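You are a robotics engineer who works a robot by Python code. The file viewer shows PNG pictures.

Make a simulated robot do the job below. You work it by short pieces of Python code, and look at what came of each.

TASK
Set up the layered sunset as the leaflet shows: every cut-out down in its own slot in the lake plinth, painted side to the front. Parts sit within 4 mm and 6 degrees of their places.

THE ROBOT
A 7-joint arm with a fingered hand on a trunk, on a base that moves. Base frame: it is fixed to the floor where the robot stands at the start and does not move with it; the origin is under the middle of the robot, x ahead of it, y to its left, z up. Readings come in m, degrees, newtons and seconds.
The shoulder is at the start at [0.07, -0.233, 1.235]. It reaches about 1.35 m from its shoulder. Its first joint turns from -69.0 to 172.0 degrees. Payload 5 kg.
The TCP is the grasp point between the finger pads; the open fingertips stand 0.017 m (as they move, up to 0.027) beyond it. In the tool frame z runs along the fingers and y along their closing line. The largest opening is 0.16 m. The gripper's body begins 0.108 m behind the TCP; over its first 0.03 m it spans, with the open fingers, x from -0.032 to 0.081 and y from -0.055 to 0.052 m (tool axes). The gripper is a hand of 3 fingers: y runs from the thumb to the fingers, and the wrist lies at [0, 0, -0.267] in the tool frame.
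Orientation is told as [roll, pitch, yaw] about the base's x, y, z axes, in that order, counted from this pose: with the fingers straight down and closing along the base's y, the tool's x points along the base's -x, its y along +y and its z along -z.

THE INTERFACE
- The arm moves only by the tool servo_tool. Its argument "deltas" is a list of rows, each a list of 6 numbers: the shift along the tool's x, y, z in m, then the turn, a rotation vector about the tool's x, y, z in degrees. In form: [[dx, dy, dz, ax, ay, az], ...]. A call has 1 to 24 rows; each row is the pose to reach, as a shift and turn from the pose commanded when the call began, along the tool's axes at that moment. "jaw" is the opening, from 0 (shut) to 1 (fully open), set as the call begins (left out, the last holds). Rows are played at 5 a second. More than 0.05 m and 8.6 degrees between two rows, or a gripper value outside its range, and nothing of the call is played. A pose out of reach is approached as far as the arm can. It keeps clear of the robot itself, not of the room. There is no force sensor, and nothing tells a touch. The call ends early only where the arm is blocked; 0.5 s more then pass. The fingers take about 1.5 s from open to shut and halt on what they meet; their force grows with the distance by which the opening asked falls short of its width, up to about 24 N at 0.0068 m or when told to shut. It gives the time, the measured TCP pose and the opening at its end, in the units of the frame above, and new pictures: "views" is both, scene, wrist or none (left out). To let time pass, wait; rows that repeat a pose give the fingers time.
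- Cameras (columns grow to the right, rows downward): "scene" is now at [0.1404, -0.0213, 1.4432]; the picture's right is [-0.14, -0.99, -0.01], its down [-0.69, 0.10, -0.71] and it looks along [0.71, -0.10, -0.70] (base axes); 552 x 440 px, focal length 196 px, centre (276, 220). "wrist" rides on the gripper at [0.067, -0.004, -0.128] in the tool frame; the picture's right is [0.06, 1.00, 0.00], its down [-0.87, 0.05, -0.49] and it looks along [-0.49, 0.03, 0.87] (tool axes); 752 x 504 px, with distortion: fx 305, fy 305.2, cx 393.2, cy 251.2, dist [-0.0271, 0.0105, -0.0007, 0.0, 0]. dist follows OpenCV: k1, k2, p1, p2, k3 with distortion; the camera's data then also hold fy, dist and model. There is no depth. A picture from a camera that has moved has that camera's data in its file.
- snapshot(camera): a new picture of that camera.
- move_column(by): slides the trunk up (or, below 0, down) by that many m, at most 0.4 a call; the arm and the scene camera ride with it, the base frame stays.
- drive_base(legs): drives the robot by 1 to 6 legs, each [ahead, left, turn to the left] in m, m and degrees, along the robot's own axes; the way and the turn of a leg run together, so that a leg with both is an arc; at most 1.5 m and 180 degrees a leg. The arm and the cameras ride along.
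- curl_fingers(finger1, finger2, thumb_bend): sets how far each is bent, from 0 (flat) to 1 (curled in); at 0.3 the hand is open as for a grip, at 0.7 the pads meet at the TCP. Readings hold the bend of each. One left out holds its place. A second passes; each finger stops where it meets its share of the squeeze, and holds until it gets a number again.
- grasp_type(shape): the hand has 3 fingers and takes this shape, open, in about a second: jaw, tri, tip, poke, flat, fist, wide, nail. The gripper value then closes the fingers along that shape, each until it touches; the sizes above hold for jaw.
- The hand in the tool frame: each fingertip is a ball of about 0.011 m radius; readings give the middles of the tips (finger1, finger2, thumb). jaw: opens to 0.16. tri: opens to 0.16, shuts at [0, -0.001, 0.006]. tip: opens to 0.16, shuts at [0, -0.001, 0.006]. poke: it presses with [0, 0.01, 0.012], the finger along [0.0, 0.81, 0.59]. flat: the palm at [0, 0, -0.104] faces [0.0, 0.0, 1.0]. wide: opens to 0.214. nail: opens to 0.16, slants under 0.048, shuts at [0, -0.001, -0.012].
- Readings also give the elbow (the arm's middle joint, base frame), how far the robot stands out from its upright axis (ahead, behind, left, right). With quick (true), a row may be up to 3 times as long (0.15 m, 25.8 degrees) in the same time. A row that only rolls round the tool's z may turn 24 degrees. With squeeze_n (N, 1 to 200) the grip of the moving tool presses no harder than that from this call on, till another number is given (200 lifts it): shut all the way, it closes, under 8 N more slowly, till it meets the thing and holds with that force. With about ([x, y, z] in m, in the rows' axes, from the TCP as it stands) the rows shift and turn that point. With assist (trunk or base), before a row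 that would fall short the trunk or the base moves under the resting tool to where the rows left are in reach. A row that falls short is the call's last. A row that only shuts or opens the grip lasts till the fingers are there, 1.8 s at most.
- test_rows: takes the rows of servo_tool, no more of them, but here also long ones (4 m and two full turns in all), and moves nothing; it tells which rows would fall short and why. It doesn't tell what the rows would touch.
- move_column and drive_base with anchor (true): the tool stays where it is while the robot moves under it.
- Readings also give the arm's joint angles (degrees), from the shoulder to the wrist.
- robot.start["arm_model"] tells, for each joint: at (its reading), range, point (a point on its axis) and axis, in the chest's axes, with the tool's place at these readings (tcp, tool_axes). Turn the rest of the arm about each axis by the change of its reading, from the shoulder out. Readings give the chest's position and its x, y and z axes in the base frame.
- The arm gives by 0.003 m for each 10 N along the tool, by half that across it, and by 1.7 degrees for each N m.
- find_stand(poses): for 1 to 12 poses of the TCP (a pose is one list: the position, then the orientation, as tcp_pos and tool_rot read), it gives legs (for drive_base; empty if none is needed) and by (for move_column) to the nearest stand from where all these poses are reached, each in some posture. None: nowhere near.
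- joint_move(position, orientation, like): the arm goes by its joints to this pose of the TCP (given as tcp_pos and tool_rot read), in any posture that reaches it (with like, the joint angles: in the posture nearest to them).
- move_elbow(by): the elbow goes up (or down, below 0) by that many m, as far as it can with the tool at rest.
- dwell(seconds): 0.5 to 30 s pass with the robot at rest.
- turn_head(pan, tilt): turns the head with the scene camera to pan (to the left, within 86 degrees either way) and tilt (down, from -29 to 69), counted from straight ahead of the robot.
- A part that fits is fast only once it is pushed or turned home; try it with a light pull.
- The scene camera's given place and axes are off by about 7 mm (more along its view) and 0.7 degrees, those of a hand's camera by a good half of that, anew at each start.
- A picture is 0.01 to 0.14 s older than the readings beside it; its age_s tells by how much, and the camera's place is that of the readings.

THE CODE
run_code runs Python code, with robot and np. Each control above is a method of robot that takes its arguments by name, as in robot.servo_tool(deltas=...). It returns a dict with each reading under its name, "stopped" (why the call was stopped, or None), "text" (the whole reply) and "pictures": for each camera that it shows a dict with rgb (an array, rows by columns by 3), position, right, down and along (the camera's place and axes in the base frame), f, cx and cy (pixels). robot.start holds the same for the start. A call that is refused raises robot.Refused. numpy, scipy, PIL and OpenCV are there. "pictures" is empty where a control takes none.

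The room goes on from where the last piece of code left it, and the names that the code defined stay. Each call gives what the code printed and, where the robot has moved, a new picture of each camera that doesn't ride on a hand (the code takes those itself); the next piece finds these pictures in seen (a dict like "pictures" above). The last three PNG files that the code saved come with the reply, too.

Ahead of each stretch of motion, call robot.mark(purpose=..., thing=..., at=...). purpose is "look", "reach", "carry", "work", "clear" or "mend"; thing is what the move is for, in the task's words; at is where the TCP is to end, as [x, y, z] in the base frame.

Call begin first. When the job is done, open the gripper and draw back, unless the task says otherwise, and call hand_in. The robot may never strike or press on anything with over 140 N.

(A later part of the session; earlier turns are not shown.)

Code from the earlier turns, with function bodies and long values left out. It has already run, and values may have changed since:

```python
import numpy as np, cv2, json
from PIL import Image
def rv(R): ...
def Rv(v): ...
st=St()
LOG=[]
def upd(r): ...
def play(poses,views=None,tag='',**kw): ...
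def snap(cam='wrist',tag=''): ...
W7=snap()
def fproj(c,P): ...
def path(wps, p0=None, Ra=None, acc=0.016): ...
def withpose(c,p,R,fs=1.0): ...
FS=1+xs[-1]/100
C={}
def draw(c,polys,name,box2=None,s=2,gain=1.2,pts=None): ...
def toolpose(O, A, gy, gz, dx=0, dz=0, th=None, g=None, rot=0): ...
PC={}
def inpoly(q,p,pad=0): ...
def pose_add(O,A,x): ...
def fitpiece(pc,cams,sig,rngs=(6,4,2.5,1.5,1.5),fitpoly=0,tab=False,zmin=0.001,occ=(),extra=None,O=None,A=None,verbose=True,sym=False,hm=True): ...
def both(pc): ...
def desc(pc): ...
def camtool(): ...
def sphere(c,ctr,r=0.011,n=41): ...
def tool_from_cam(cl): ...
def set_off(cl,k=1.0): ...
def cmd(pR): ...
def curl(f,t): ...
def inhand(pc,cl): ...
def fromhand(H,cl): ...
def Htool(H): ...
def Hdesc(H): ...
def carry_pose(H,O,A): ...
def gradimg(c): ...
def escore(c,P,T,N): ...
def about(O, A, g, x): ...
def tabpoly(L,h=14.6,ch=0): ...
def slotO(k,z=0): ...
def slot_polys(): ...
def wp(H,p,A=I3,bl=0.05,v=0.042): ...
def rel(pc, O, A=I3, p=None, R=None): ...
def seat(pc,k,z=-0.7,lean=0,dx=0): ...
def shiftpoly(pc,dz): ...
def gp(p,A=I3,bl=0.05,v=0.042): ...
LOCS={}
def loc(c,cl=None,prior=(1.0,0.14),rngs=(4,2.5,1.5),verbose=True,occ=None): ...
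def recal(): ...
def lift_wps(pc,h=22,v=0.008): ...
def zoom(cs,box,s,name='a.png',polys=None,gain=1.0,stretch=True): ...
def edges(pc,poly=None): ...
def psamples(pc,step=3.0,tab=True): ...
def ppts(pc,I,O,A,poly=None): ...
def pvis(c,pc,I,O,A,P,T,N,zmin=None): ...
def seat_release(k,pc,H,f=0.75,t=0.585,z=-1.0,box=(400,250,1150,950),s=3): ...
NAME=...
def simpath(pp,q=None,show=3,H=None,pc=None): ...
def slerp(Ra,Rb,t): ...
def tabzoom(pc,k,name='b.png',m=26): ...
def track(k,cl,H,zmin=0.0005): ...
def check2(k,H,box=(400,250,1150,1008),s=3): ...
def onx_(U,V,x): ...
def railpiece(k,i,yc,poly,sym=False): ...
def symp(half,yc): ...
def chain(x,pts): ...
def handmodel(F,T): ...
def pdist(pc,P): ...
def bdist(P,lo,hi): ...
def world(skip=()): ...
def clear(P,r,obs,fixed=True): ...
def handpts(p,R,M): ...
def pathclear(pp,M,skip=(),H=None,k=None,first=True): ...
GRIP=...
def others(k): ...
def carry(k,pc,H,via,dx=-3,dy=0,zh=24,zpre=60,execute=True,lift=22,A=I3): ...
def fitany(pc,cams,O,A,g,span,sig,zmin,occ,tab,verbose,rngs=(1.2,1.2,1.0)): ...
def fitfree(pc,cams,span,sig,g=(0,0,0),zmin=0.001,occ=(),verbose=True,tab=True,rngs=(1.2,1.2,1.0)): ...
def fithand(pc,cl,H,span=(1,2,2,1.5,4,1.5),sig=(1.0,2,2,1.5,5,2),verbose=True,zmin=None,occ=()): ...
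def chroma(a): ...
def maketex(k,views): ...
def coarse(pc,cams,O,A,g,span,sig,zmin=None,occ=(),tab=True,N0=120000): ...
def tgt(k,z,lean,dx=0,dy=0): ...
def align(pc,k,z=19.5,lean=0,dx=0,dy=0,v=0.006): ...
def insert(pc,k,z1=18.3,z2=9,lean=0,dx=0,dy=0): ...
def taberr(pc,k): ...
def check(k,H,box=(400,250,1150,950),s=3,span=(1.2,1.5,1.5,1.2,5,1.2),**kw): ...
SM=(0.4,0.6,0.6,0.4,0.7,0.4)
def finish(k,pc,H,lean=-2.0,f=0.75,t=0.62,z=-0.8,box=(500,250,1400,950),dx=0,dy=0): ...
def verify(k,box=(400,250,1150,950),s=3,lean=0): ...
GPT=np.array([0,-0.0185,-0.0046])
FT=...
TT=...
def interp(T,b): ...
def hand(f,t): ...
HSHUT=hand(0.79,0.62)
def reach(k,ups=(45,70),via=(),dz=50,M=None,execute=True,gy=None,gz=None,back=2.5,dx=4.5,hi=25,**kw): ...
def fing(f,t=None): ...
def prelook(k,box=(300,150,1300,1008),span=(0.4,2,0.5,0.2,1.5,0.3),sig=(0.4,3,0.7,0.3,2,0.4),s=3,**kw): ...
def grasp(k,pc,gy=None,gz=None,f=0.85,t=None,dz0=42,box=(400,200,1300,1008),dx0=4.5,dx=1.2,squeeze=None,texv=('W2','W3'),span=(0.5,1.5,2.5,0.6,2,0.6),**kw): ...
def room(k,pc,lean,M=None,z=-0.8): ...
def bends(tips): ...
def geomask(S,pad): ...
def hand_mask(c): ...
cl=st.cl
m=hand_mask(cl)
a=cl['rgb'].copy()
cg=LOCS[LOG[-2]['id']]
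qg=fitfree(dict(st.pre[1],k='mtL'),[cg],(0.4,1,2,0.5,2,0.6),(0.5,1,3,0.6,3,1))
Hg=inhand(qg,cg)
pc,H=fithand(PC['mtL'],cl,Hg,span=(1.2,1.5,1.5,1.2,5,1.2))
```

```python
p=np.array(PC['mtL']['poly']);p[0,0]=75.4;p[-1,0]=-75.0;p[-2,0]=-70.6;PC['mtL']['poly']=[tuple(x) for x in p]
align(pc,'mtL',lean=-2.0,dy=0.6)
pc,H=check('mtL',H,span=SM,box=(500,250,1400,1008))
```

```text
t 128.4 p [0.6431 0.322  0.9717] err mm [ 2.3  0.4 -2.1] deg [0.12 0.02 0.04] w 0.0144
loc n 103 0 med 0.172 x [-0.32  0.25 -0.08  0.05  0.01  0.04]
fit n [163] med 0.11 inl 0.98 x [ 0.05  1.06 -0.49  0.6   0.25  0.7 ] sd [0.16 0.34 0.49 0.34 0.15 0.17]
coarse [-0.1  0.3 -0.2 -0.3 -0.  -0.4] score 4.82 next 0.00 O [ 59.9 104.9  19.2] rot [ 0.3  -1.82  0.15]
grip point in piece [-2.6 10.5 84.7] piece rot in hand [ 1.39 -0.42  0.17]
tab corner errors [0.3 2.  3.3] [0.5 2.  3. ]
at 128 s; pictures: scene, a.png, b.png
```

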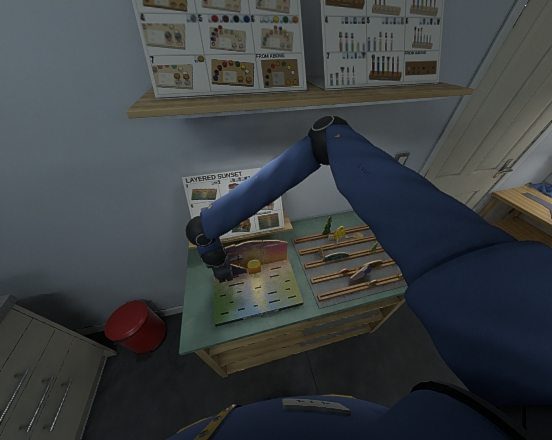

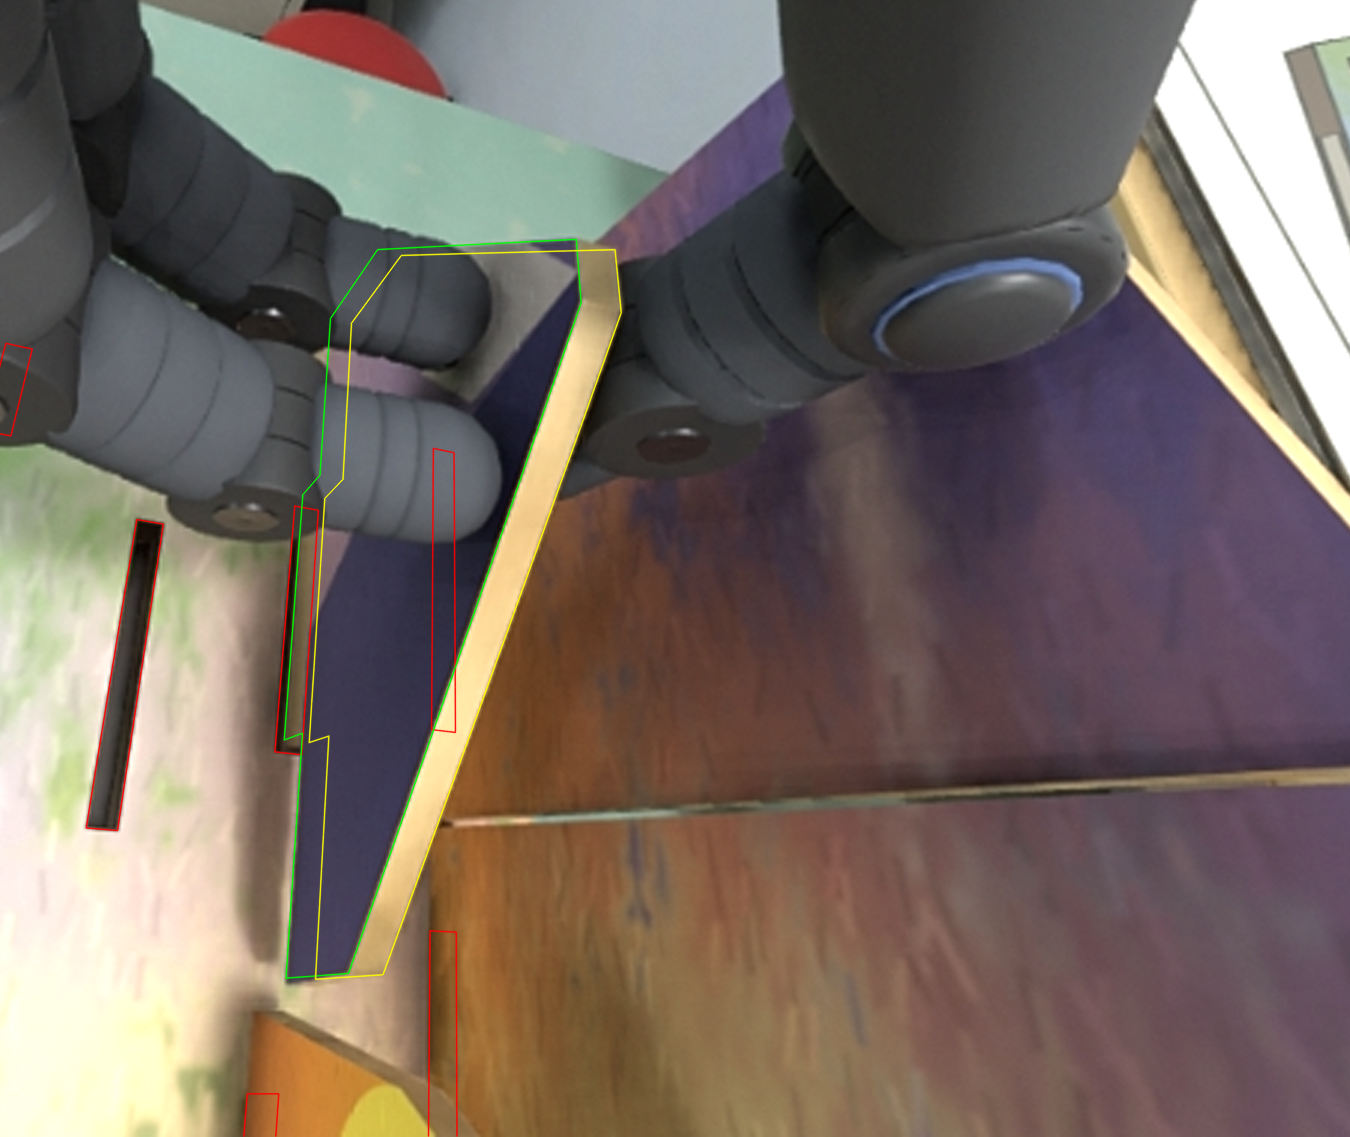

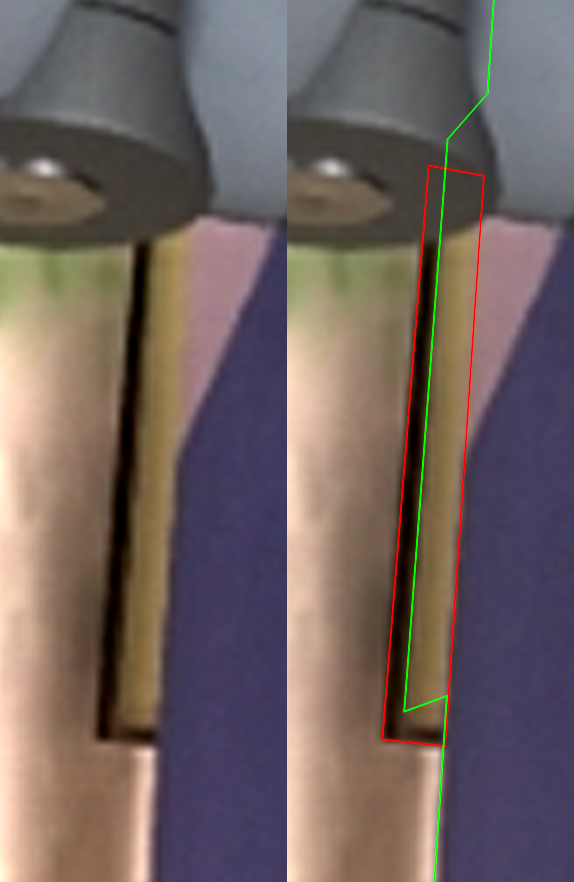

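```python
def finish(k,pc,H,lean=-2.0,f=0.71,t=0.62,z=-0.8,box=(500,250,1400,1008),dx=0,dy=0,z2=10):
    z0=(pc['O'][2])*1000
    insert(pc,k,z1=min(18.0,z0-0.3),z2=z2,lean=lean*1.1,dx=dx,dy=dy)
    pc,H=check2(k,H,box)
    if pc['O'][2]>z2/1000+0.0028 or np.abs(pc['O']-slotO(k)-np.array([dx,dy,0])/1000)[:2].max()>0.0016: print('NOT IN');tabzoom(pc,k);return pc,H
    robot.mark(purpose='work',thing=NAME[k],at=[float(x) for x in rel(pc,slotO(k,z))[0]])
    a=rel(pc,slotO(k,z)+np.array([0.14*lean+dx,dy,0])/1000,Rv([0,lean,0]));play(path([(a[0],a[1],0,0.003)]))
    robot.mark(purpose='clear',thing=NAME[k],at=[float(x) for x in st.p+[0,0,0.06]])
    fing(f,t)
    q=verify(k,box,lean=lean/2);print('room',clear(*handpts(*tool_from_cam(st.cl),hand(*bends(st.last['fingertips']))),world((k,))))
    return q,H
pc,H=finish('mtL',pc,H,lean=-1.3,dy=1.2,t=None)
```

```text
t 129.5 p [0.6433 0.3221 0.9632] err mm [ 1.7  0.7 -1.6] deg [ 0.33  0.04 -0.03] w 0.0143
loc n 101 0 med 0.149 x [-0.94 -0.16  0.5  -0.04 -0.04 -0.03]
fit n [91] med 0.08 inl 1.0 x [-0.09 -0.46 -0.02 -0.26 -0.14  0.04] sd [0.46 0.54 0.38 0.29 0.22 0.23]
grip point in piece [-2.3 10.6 84.7] piece rot in hand [ 1.13 -0.56  0.21] rel slot [-2.  -0.1 10.5] [-0.28 -1.26  0.23]
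NOT IN
at 130 s; pictures: scene, a.png, b.png
```

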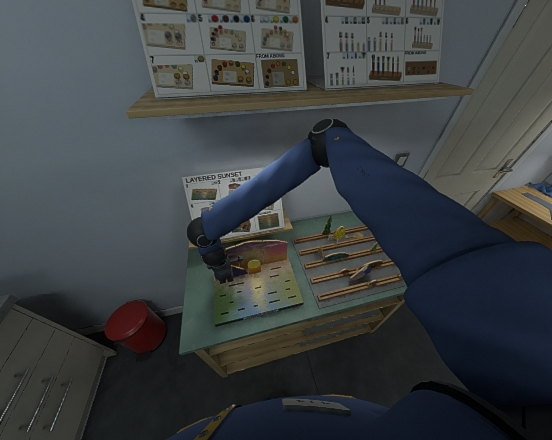

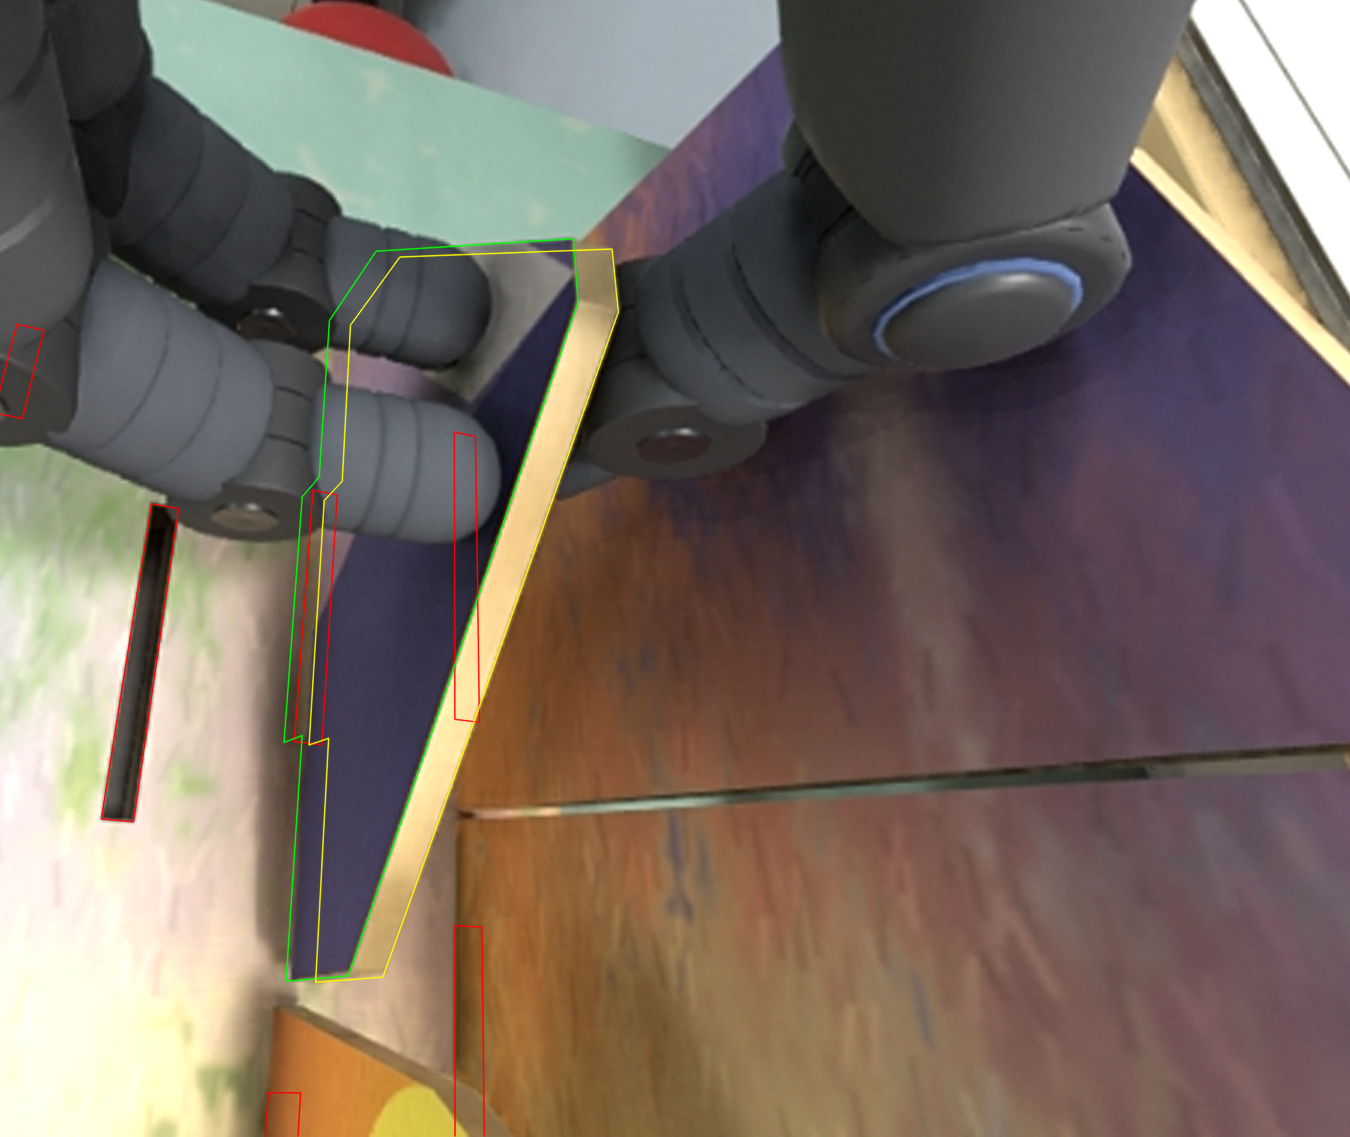

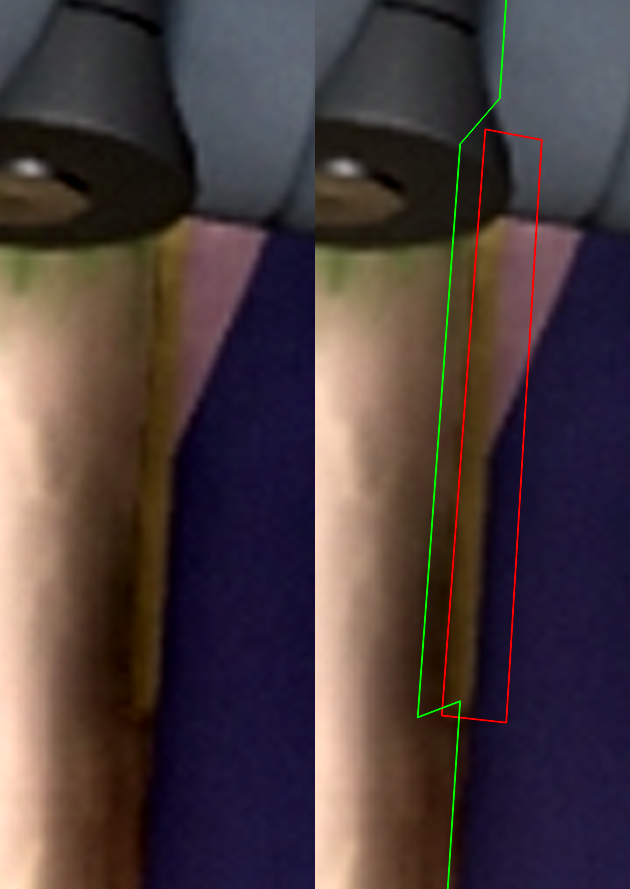

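```python
def psamples(pc,step=3.0,tab=True):
    a,b=edges(pc);n=len(a);nb=len(pc['poly']);I=[]
    for i in range(n):
        l=np.linalg.norm(b[i]-a[i])
        if l<3.5: continue
        if not tab and i>=nb-1: continue
        if tab=='sh' and nb<=i<=nb+2: continue
        k=max(2,int(l/step));e=min(0.3,1.5/l)
        if i>=nb-1: k=int(k*1.5)
        if tab is True and i in (nb,nb+2): k*=2
        for t in np.linspace(e,1-e,k):
            for sd in ((-1,1) if i<n-1 else (-1,)): I.append((i,t,sd))
    return np.array(I)
def track(k,cl,H,zmin=0.0005):
    O,A=fromhand(H,cl);Ot,At=Htool(H);g=At.T@(GPT-Ot)*1000;g[0]=0
    out=fitany(PC[k],[cl],O,A,g,(0.4,0.6,2,0.6,0.7,0.4),(0.4,0.6,2.5,0.6,0.7,0.4),zmin,(),'sh',True)
    Hn=inhand(out,cl);print(Hdesc(Hn),'rel slot',np.round((out['O']-slotO(k))*1000,1),np.round(rv(out['A']),2));return out,Hn
def home(k,pc,H,lean=-1.3,f=0.71,t=None,z=-0.8,box=(500,250,1400,1008)):
    robot.mark(purpose='work',thing=NAME[k],at=[float(x) for x in rel(pc,slotO(k,z))[0]])
    o=slotO(k,z);o[:2]=0.5*(o[:2]+[0.14*lean/1000,0])+0.5*pc['O'][:2]
    a=rel(pc,o,Rv([0,lean,0]));play(path([(a[0],a[1],0,0.003)]))
    robot.mark(purpose='clear',thing=NAME[k],at=[float(x) for x in st.p+[0,0,0.06]])
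    fing(f,t)
    q=verify(k,box,lean=lean/2);print('room',clear(*handpts(*tool_from_cam(st.cl),hand(*bends(st.last['fingertips']))),world((k,))))
    return q,H
def finish(k,pc,H,lean=-1.3,f=0.71,t=None,z=-0.8,box=(500,250,1400,1008),dx=0,dy=0,z2=10):
    z0=(pc['O'][2])*1000
    insert(pc,k,z1=min(18.0,z0-0.3),z2=z2,lean=lean*1.1,dx=dx,dy=dy)
    pc,H=check2(k,H,box)
    if pc['O'][2]>z2/1000+0.0028 or np.abs(pc['O']-slotO(k)-np.array([dx,dy,0])/1000)[:2].max()>0.0018: print('NOT IN');tabzoom(pc,k);return pc,H
    return home(k,pc,H,lean,f,t,z,box)
pc,H=track('mtL',st.cl,H)
if abs(pc['O'][0]-0.06)<0.0015: pc,H=home('mtL',pc,H)
```

```text
fit n [136] med 0.11 inl 0.98 x [ 0.24 -0.01  0.16  0.3  -0.07  0.06] sd [0.12 0.34 0.34 0.24 0.11 0.15]
coarse [ 0.   0.4 -0.2  0.3 -0.6 -0.2] score 4.42 next 0.00 O [ 59.2 103.7  10.6] rot [ 0.26 -1.98  0.01]
grip point in piece [-2.5 10.6 84.7] piece rot in hand [ 1.66 -1.27 -0.03] rel slot [-0.8  0.7 10.6] [ 0.26 -1.98  0.01]
t 130.7 p [0.642  0.3216 0.9538] err mm [-0.8  0.   0.2] deg [0.08 0.04 0.06] w 0.0143
bend [0.72, 0.72, 0.62] tips [[0.0145, 0.0057, 0.005], [-0.0148, 0.006, 0.0059], [-0.0001, -0.0259, 0.0043]] w 0.0205 
loc n 91 0 med 0.172 x [-0.9   0.44  0.83 -0.02 -0.05 -0.03]
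fit n [115] med 0.09 inl 1.0 x [-0.33 -0.02 -0.33  0.07  0.4   0.52] sd [0.22 0.37 0.48 0.12 0.14 0.1 ]
coarse [-0.4  0.7  1.3  0.1 -3.6 -0.5] score 4.73 next 4.36 O [ 59.2 103.6   0.9] rot [ 0.08 -3.65 -0.18]
rel slot [-0.8  0.6  0.9]
room (np.float64(3.8994736093942706), 'skyL')
at 132 s; pictures: scene, a.png
```

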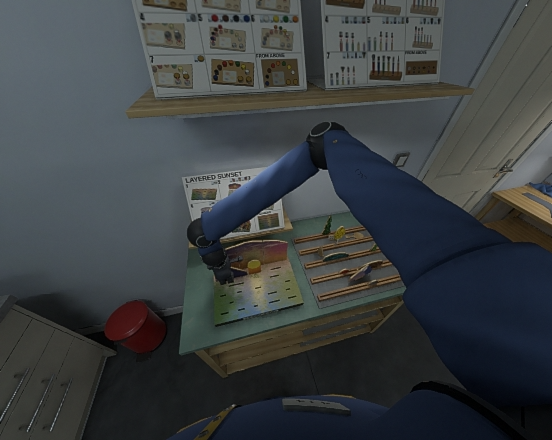

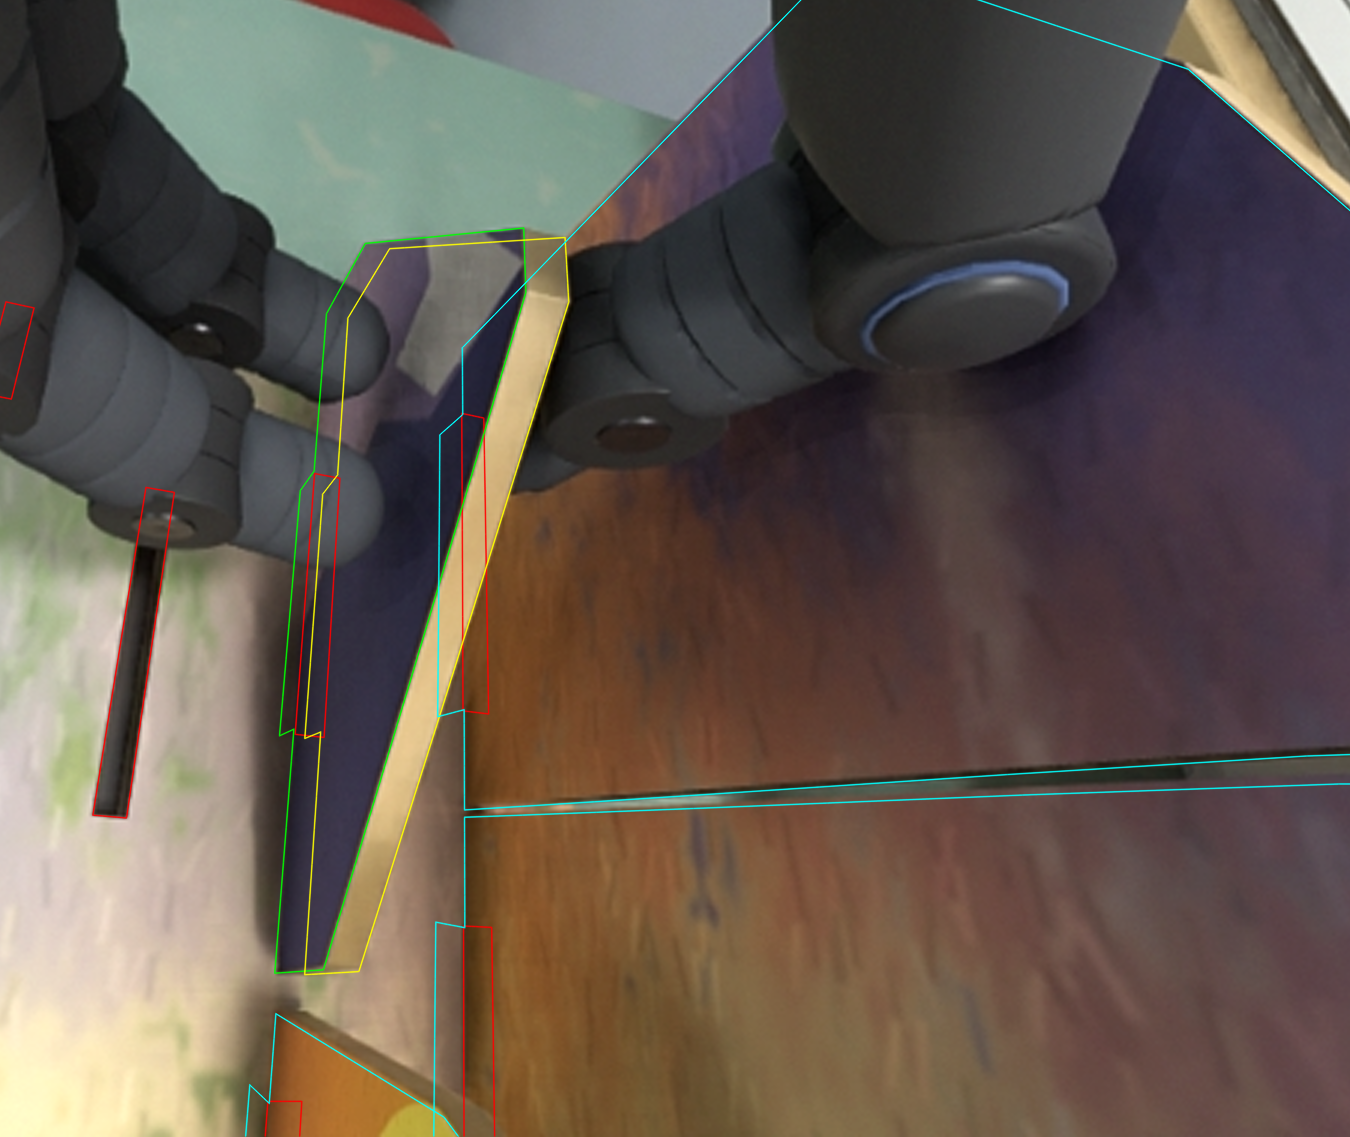

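```python
fing(0.72,0.6)
q=verify('mtL',(500,250,1400,1008));HOPEN=hand(*bends(st.last['fingertips']));print('room',clear(*handpts(*tool_from_cam(st.cl),HOPEN),world(('mtL',))))
pp=reach('mtR',ups=(55,78),via=[(0,-50,175,0.3),(-50,-300,165,0.8)],back=0.5,dx=2.5,execute=False,dz=52)
```

```text
bend [0.72, 0.72, 0.64] tips [[0.0149, 0.0054, 0.0045], [-0.0155, 0.0061, 0.0052], [-0.0001, -0.0292, 0.0078]] w 0.0228 
loc n 92 0 med 0.204 x [-0.52 -0.32  0.7   0.16 -0.1   0.03]
fit n [114] med 0.08 inl 0.99 x [-0.25 -0.08  0.03  0.23  0.24  0.35] sd [0.22 0.37 0.48 0.12 0.15 0.1 ]
coarse [-0.4  0.8  0.6 -0.1 -3.8 -0.5] score 4.74 next 4.40 O [ 59.2 103.6   0.7] rot [ 0.1  -3.43 -0.19]
rel slot [-0.8  0.6  0.7]
room (np.float64(4.7735874600151895), 'skyL')
hand  0:-5mtL 1:-5mtL 2:-5mtL 3:-2mtL 4:13mtL 20:18mtR 21:9mtR
22 every row is in reach
fingertips at the last pose, as now bent (base frame): [[0.577, -0.323, 0.975], [0.569, -0.294, 0.975], [0.606, -0.3, 0.983]]
at 133 s; pictures: scene, a.png
```

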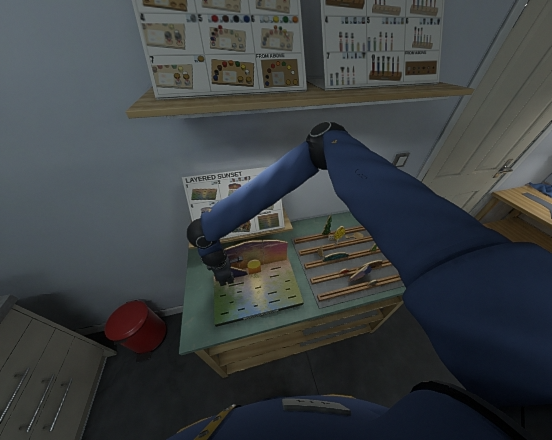

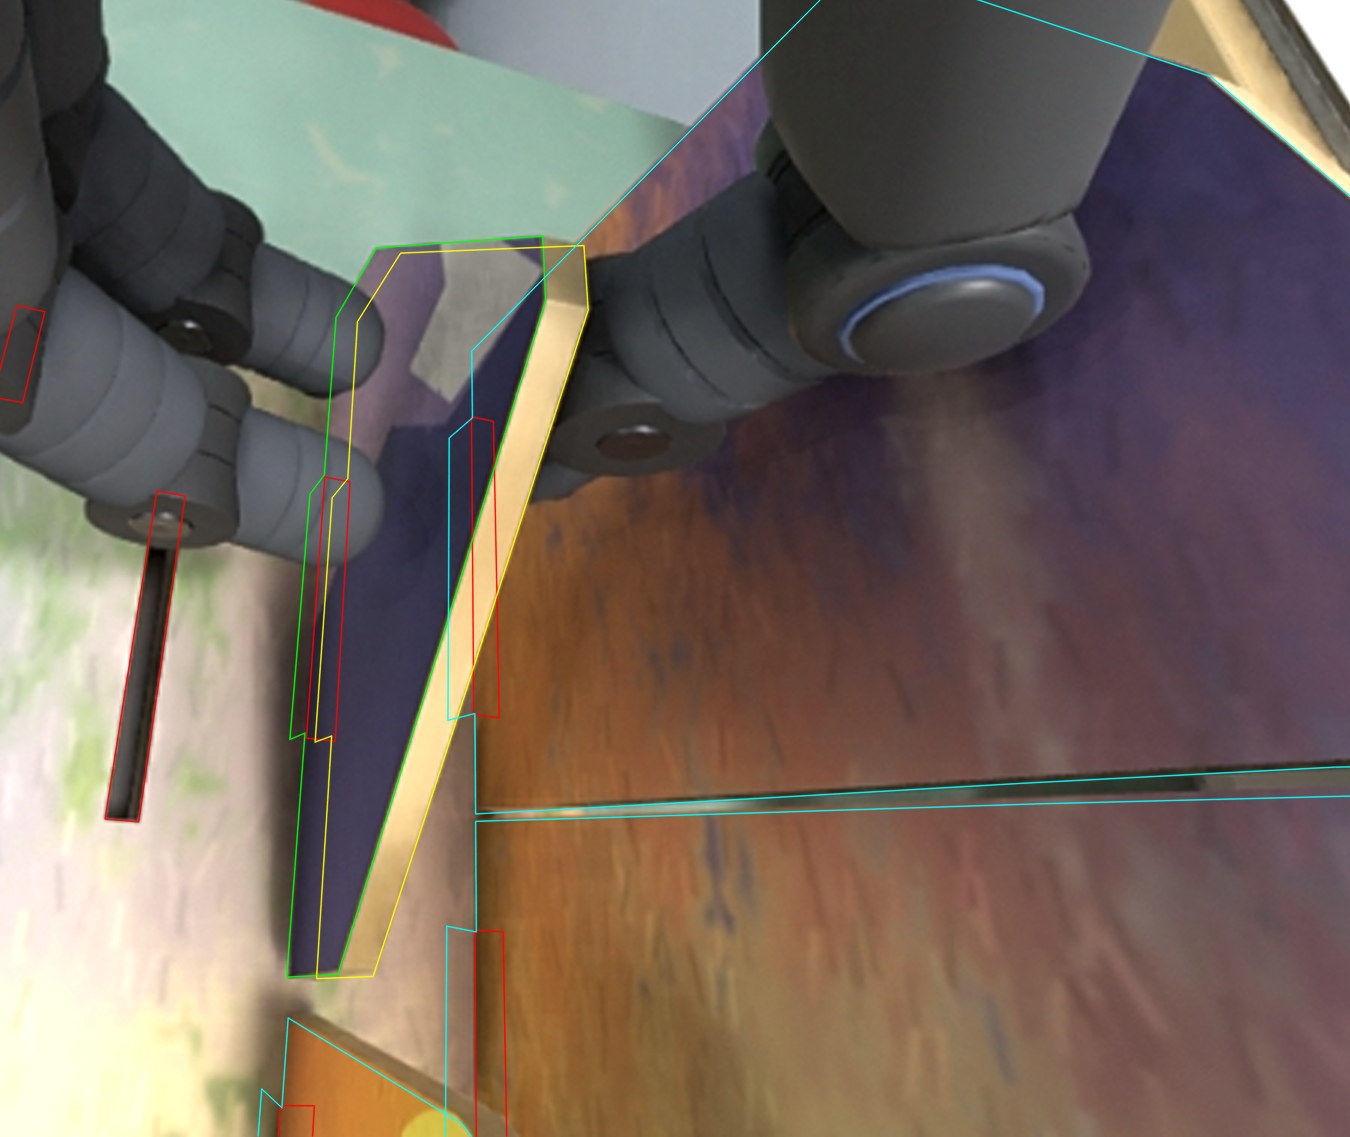

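```python
def thumb(t):
    r=robot.curl_fingers(thumb_bend=t);upd(r);print('bend',r['bend'],'tips',r['fingertips'],'w',r['gripper_width'],r['stopped'] or '')
thumb(0.585)
q=verify('mtL',(500,250,1400,1008));HOPEN=hand(*bends(st.last['fingertips']));print('room',clear(*handpts(*tool_from_cam(st.cl),HOPEN),world(('mtL',))),(tool_from_cam(st.cl)[0]-st.p)*1000)
```

```text
bend [0.72, 0.72, 0.58] tips [[0.0149, 0.0054, 0.0045], [-0.0155, 0.0061, 0.0052], [-0.0001, -0.037, 0.005]] w 0.0299 
loc n 92 0 med 0.18 x [-0.12  0.9   0.22  0.02  0.02 -0.02]
fit n [116] med 0.09 inl 1.0 x [-0.3  -0.17  0.21  0.24  0.18  0.27] sd [0.26 0.35 0.45 0.12 0.17 0.11]
coarse [-0.4  0.7  0.4 -0.1 -1.1 -0.5] score 4.93 next 0.00 O [ 59.3 103.5   0.7] rot [ 0.14 -0.93 -0.28]
rel slot [-0.7  0.5  0.7]
room (np.float64(2.8728390155479673), 'skyL') [-0.4934  0.1113 -0.8314]
at 134 s; pictures: scene, a.png
```

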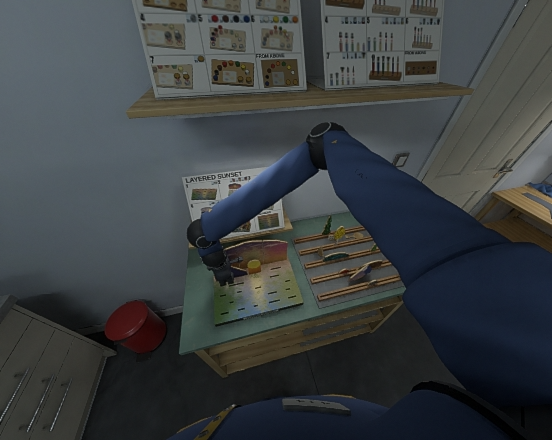

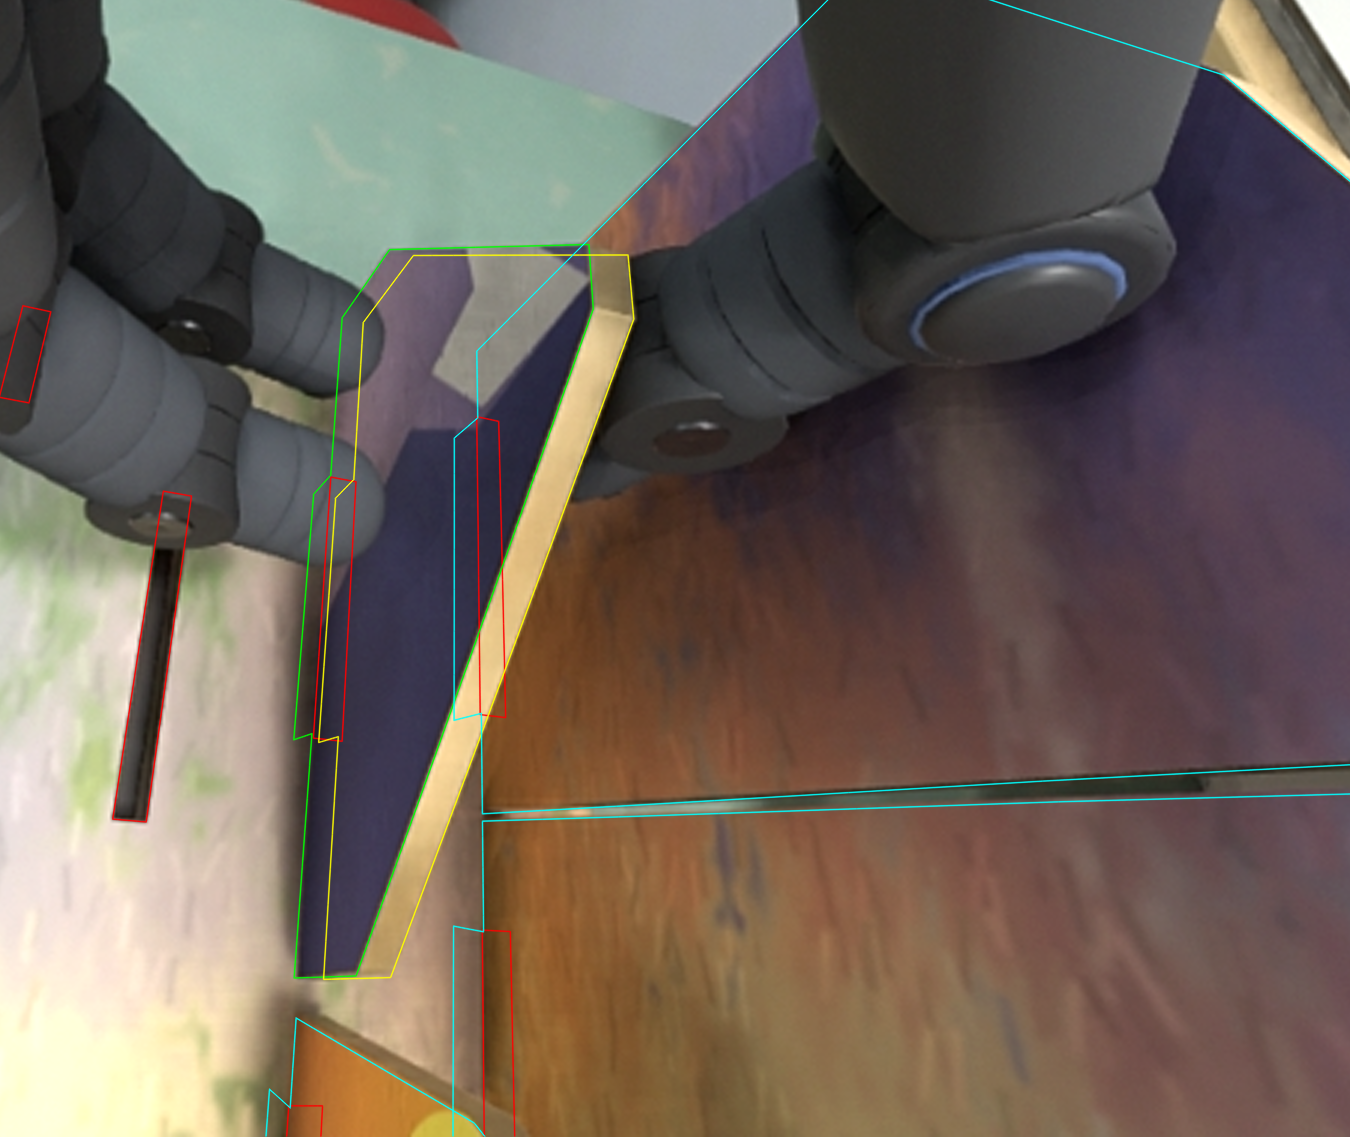

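```python
import inspect
pp=reach('mtR',ups=(55,78),via=[(0,-50,175,0.3),(-50,-300,165,0.8)],back=0.5,dx=1,dz=52)
pc=prelook('mtR',span=(2,2,0.5,.2,.5,2),sig=(3,3,.7,.3,.5,3),zmin=None)
print(desc(pc) if 'desc' in globals() else '', pc['O']*1000, rv(pc['A']), PC['mtR']['O']*1000, rv(PC['mtR']['A']))
```

```text
hand  0:2skyL 1:2skyL 2:3mtL 3:5mtL 4:12skyL 20:19mtR 21:10mtR
22 
t 139.8 p [ 0.5783 -0.3079  0.9838] err mm [2.3 0.7 1.8] deg [-0.   -0.03 -0.12] w 0.0303
loc n 160 310 med 0.094 x [-1.48 -0.54 -0.01 -0.04  0.09 -0.01]
fit n [135] med 0.14 inl 0.91 x [ 0.2   0.18 -0.44  0.02 -0.03 -0.34] sd [0.19 0.13 0.54 0.2  0.09 0.16]
coarse [ 0.5 -0.4 -0.1 -0.1 -0.3 -0.1] score 4.52 next 0.00 O [ -79.2 -492.    -3.2] rot [-0.18 -0.31  8.8 ]
O [ -79.2 -492.    -3.2] rot [-0.18 -0.31  8.8 ] [ -79.1793 -492.006    -3.2186] [-0.1791 -0.3097  8.8027] [ -79.9343 -491.9284   -2.648 ] [-0.1671 -0.0007  9.3159]
at 140 s; pictures: scene, a.png
```

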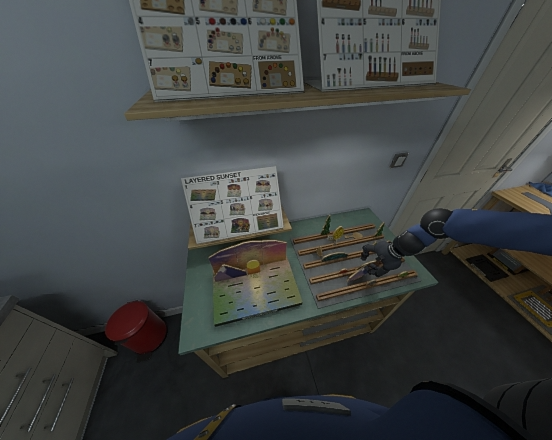

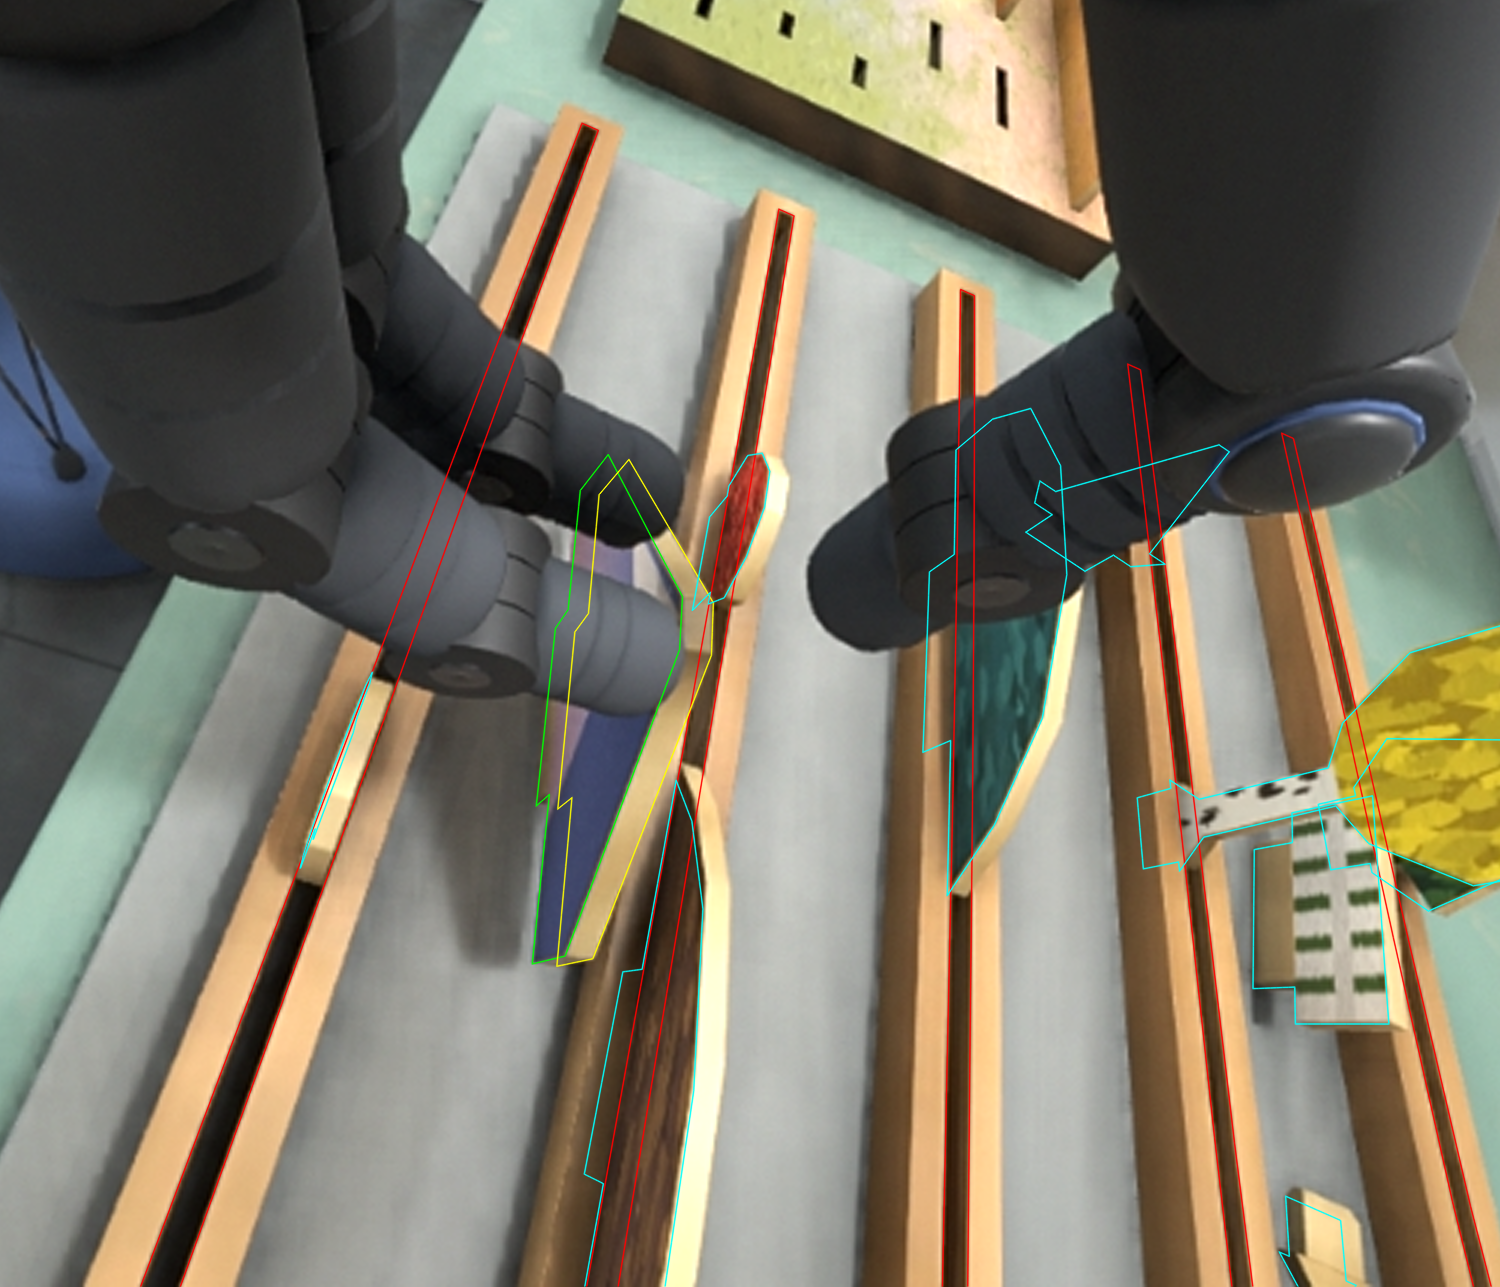

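```python
PC['mtR'].update(O=pc['O'],A=pc['A'])
gy,gz=GRIP['mtR'];M=hand(*bends(st.last['fingertips']));print(bends(st.last['fingertips']))
for dz in (42,30,20,10,0):
    a=toolpose(pc['O'],pc['A'],gy,gz,dz=dz,dx=1.2);print(dz,clear(*handpts(*a,M),{'m':pc},False),clear(*handpts(*a,M),world(('mtR',))))
a=toolpose(pc['O'],pc['A'],gy,gz,dx=1.2);print('shut',clear(*handpts(*a,HSHUT),world(('mtR',))))
print(PC['mtR']['poly'])
```

```text
(np.float64(0.7238636363636364), np.float64(0.5796969696969697))
42 (np.float64(6.826378435439835), 'm') (np.float64(59.232113382245316), 'rock')
30 (np.float64(5.993505292028026), 'm') (np.float64(47.663481826996964), 'rock')
20 (np.float64(5.99350529202804), 'm') (np.float64(38.06411732574773), 'rock')
10 (np.float64(5.993505292028033), 'm') (np.float64(28.36216090647298), 'rock')
0 (np.float64(5.993505292028015), 'm') (np.float64(18.860860336469), 'rock')
shut (np.float64(28.093565301903915), 'rock')
[(np.float64(65.88), np.float64(0.0)), (np.float64(60.05), np.float64(30.11)), (np.float64(-10.16), np.float64(92.19)), (np.float64(-20.19), np.float64(91.7)), (np.float64(-65.71), np.float64(30.22)), (np.float64(-65.63), np.float64(0.0))]
at 140 s; pictures: none, as the robot has not moved
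```

```python
pc,H=grasp('mtR',pc,f=0.85,t=0.62,dx0=1.0,dx=1.0,span=(1.5,1.5,1.5,0.6,3,1.5))
```

```text
offset mm [-2.1 -0.1 -0.4] deg [ 0.03 -0.01  0.07]
t 141.6 p [ 0.5735 -0.3069  0.928 ] err mm [-0.8  2.  -1. ] deg [-0.1  -0.03 -0.18] w 0.0303
bend [0.79, 0.79, 0.61] tips [[0.0149, -0.0089, -0.0068], [-0.0145, -0.0085, -0.0084], [0.0005, -0.0308, 0.0064]] w 0.0145 
loc n 57 302 med 0.098 x [-0.15 -0.06 -0.04 -0.06  0.06 -0.05]
fit n [119] med 0.09 inl 0.96 x [-0.42 -1.61  1.87  0.4  -0.51 -0.12] sd [0.28 0.51 0.53 0.11 0.14 0.22]
coarse [ 1.2 -0.6  1.5 -0.1 -1.3  1.4] score 4.70 next 4.50 O [ -77.8 -493.9    1. ] rot [ 0.18 -2.15  9.91]
grip point in piece [ 1.3 -7.  58.3] piece rot in hand [ 0.33 -1.84  1.21]
at 143 s; pictures: scene, a.png
```

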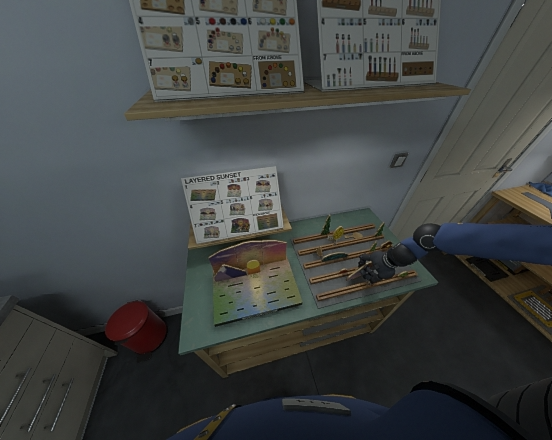

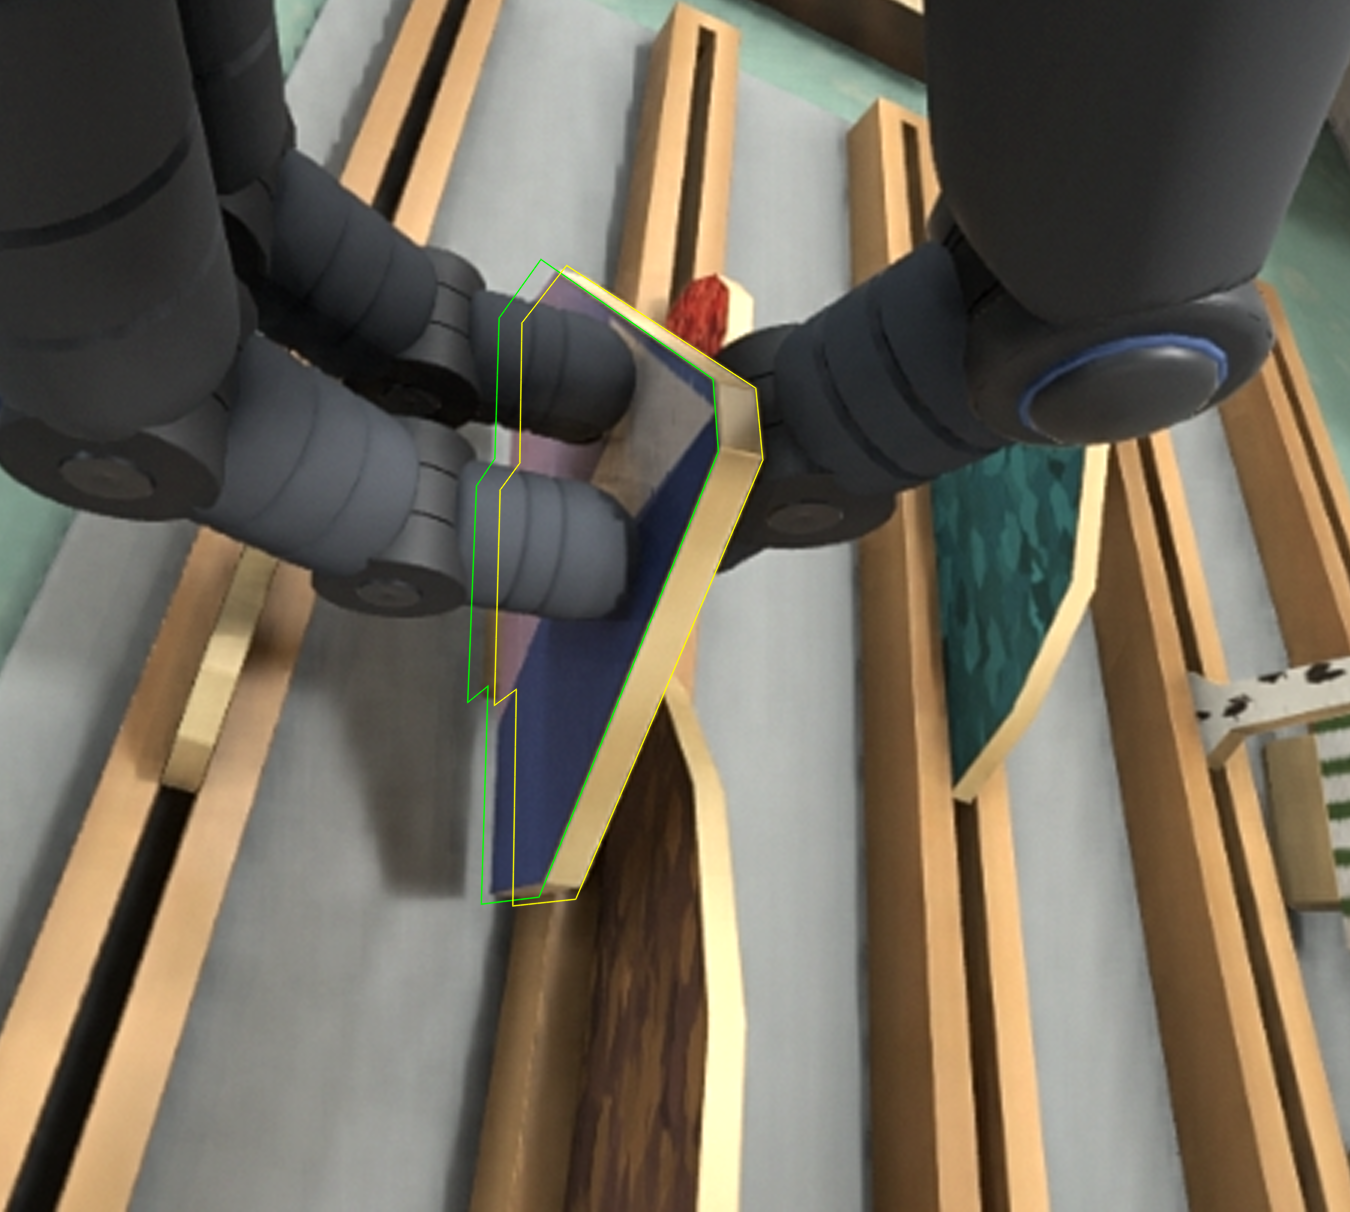

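```python
cl=st.cl
q=fitfree(dict(pc,k='mtR'),[cl],(2,3,4,1.0,6,2.5),(2,3,4,1.5,6,3),g=(0,-10,60),zmin=None,occ=others('mtR'))
print(Hdesc(inhand(q,cl)));draw(cl,both(q),'a.png',(600,300,1100,900),s=5)
```

```text
fit n [179] med 0.16 inl 0.94 x [ 0.28  0.32 -0.21  0.54 -0.09  0.5 ] sd [0.09 0.11 0.15 0.09 0.07 0.08]
coarse [ 2.   1.4 -1.8 -1.  -1.2 -2.1] score 4.76 next 4.54 O [ -73.8 -491.3   -2.6] rot [-0.23 -3.01  8.47]
grip point in piece [-1.9 -9.4 62. ] piece rot in hand [-0.15 -2.67 -0.23]
at 143 s; pictures: a.png
```

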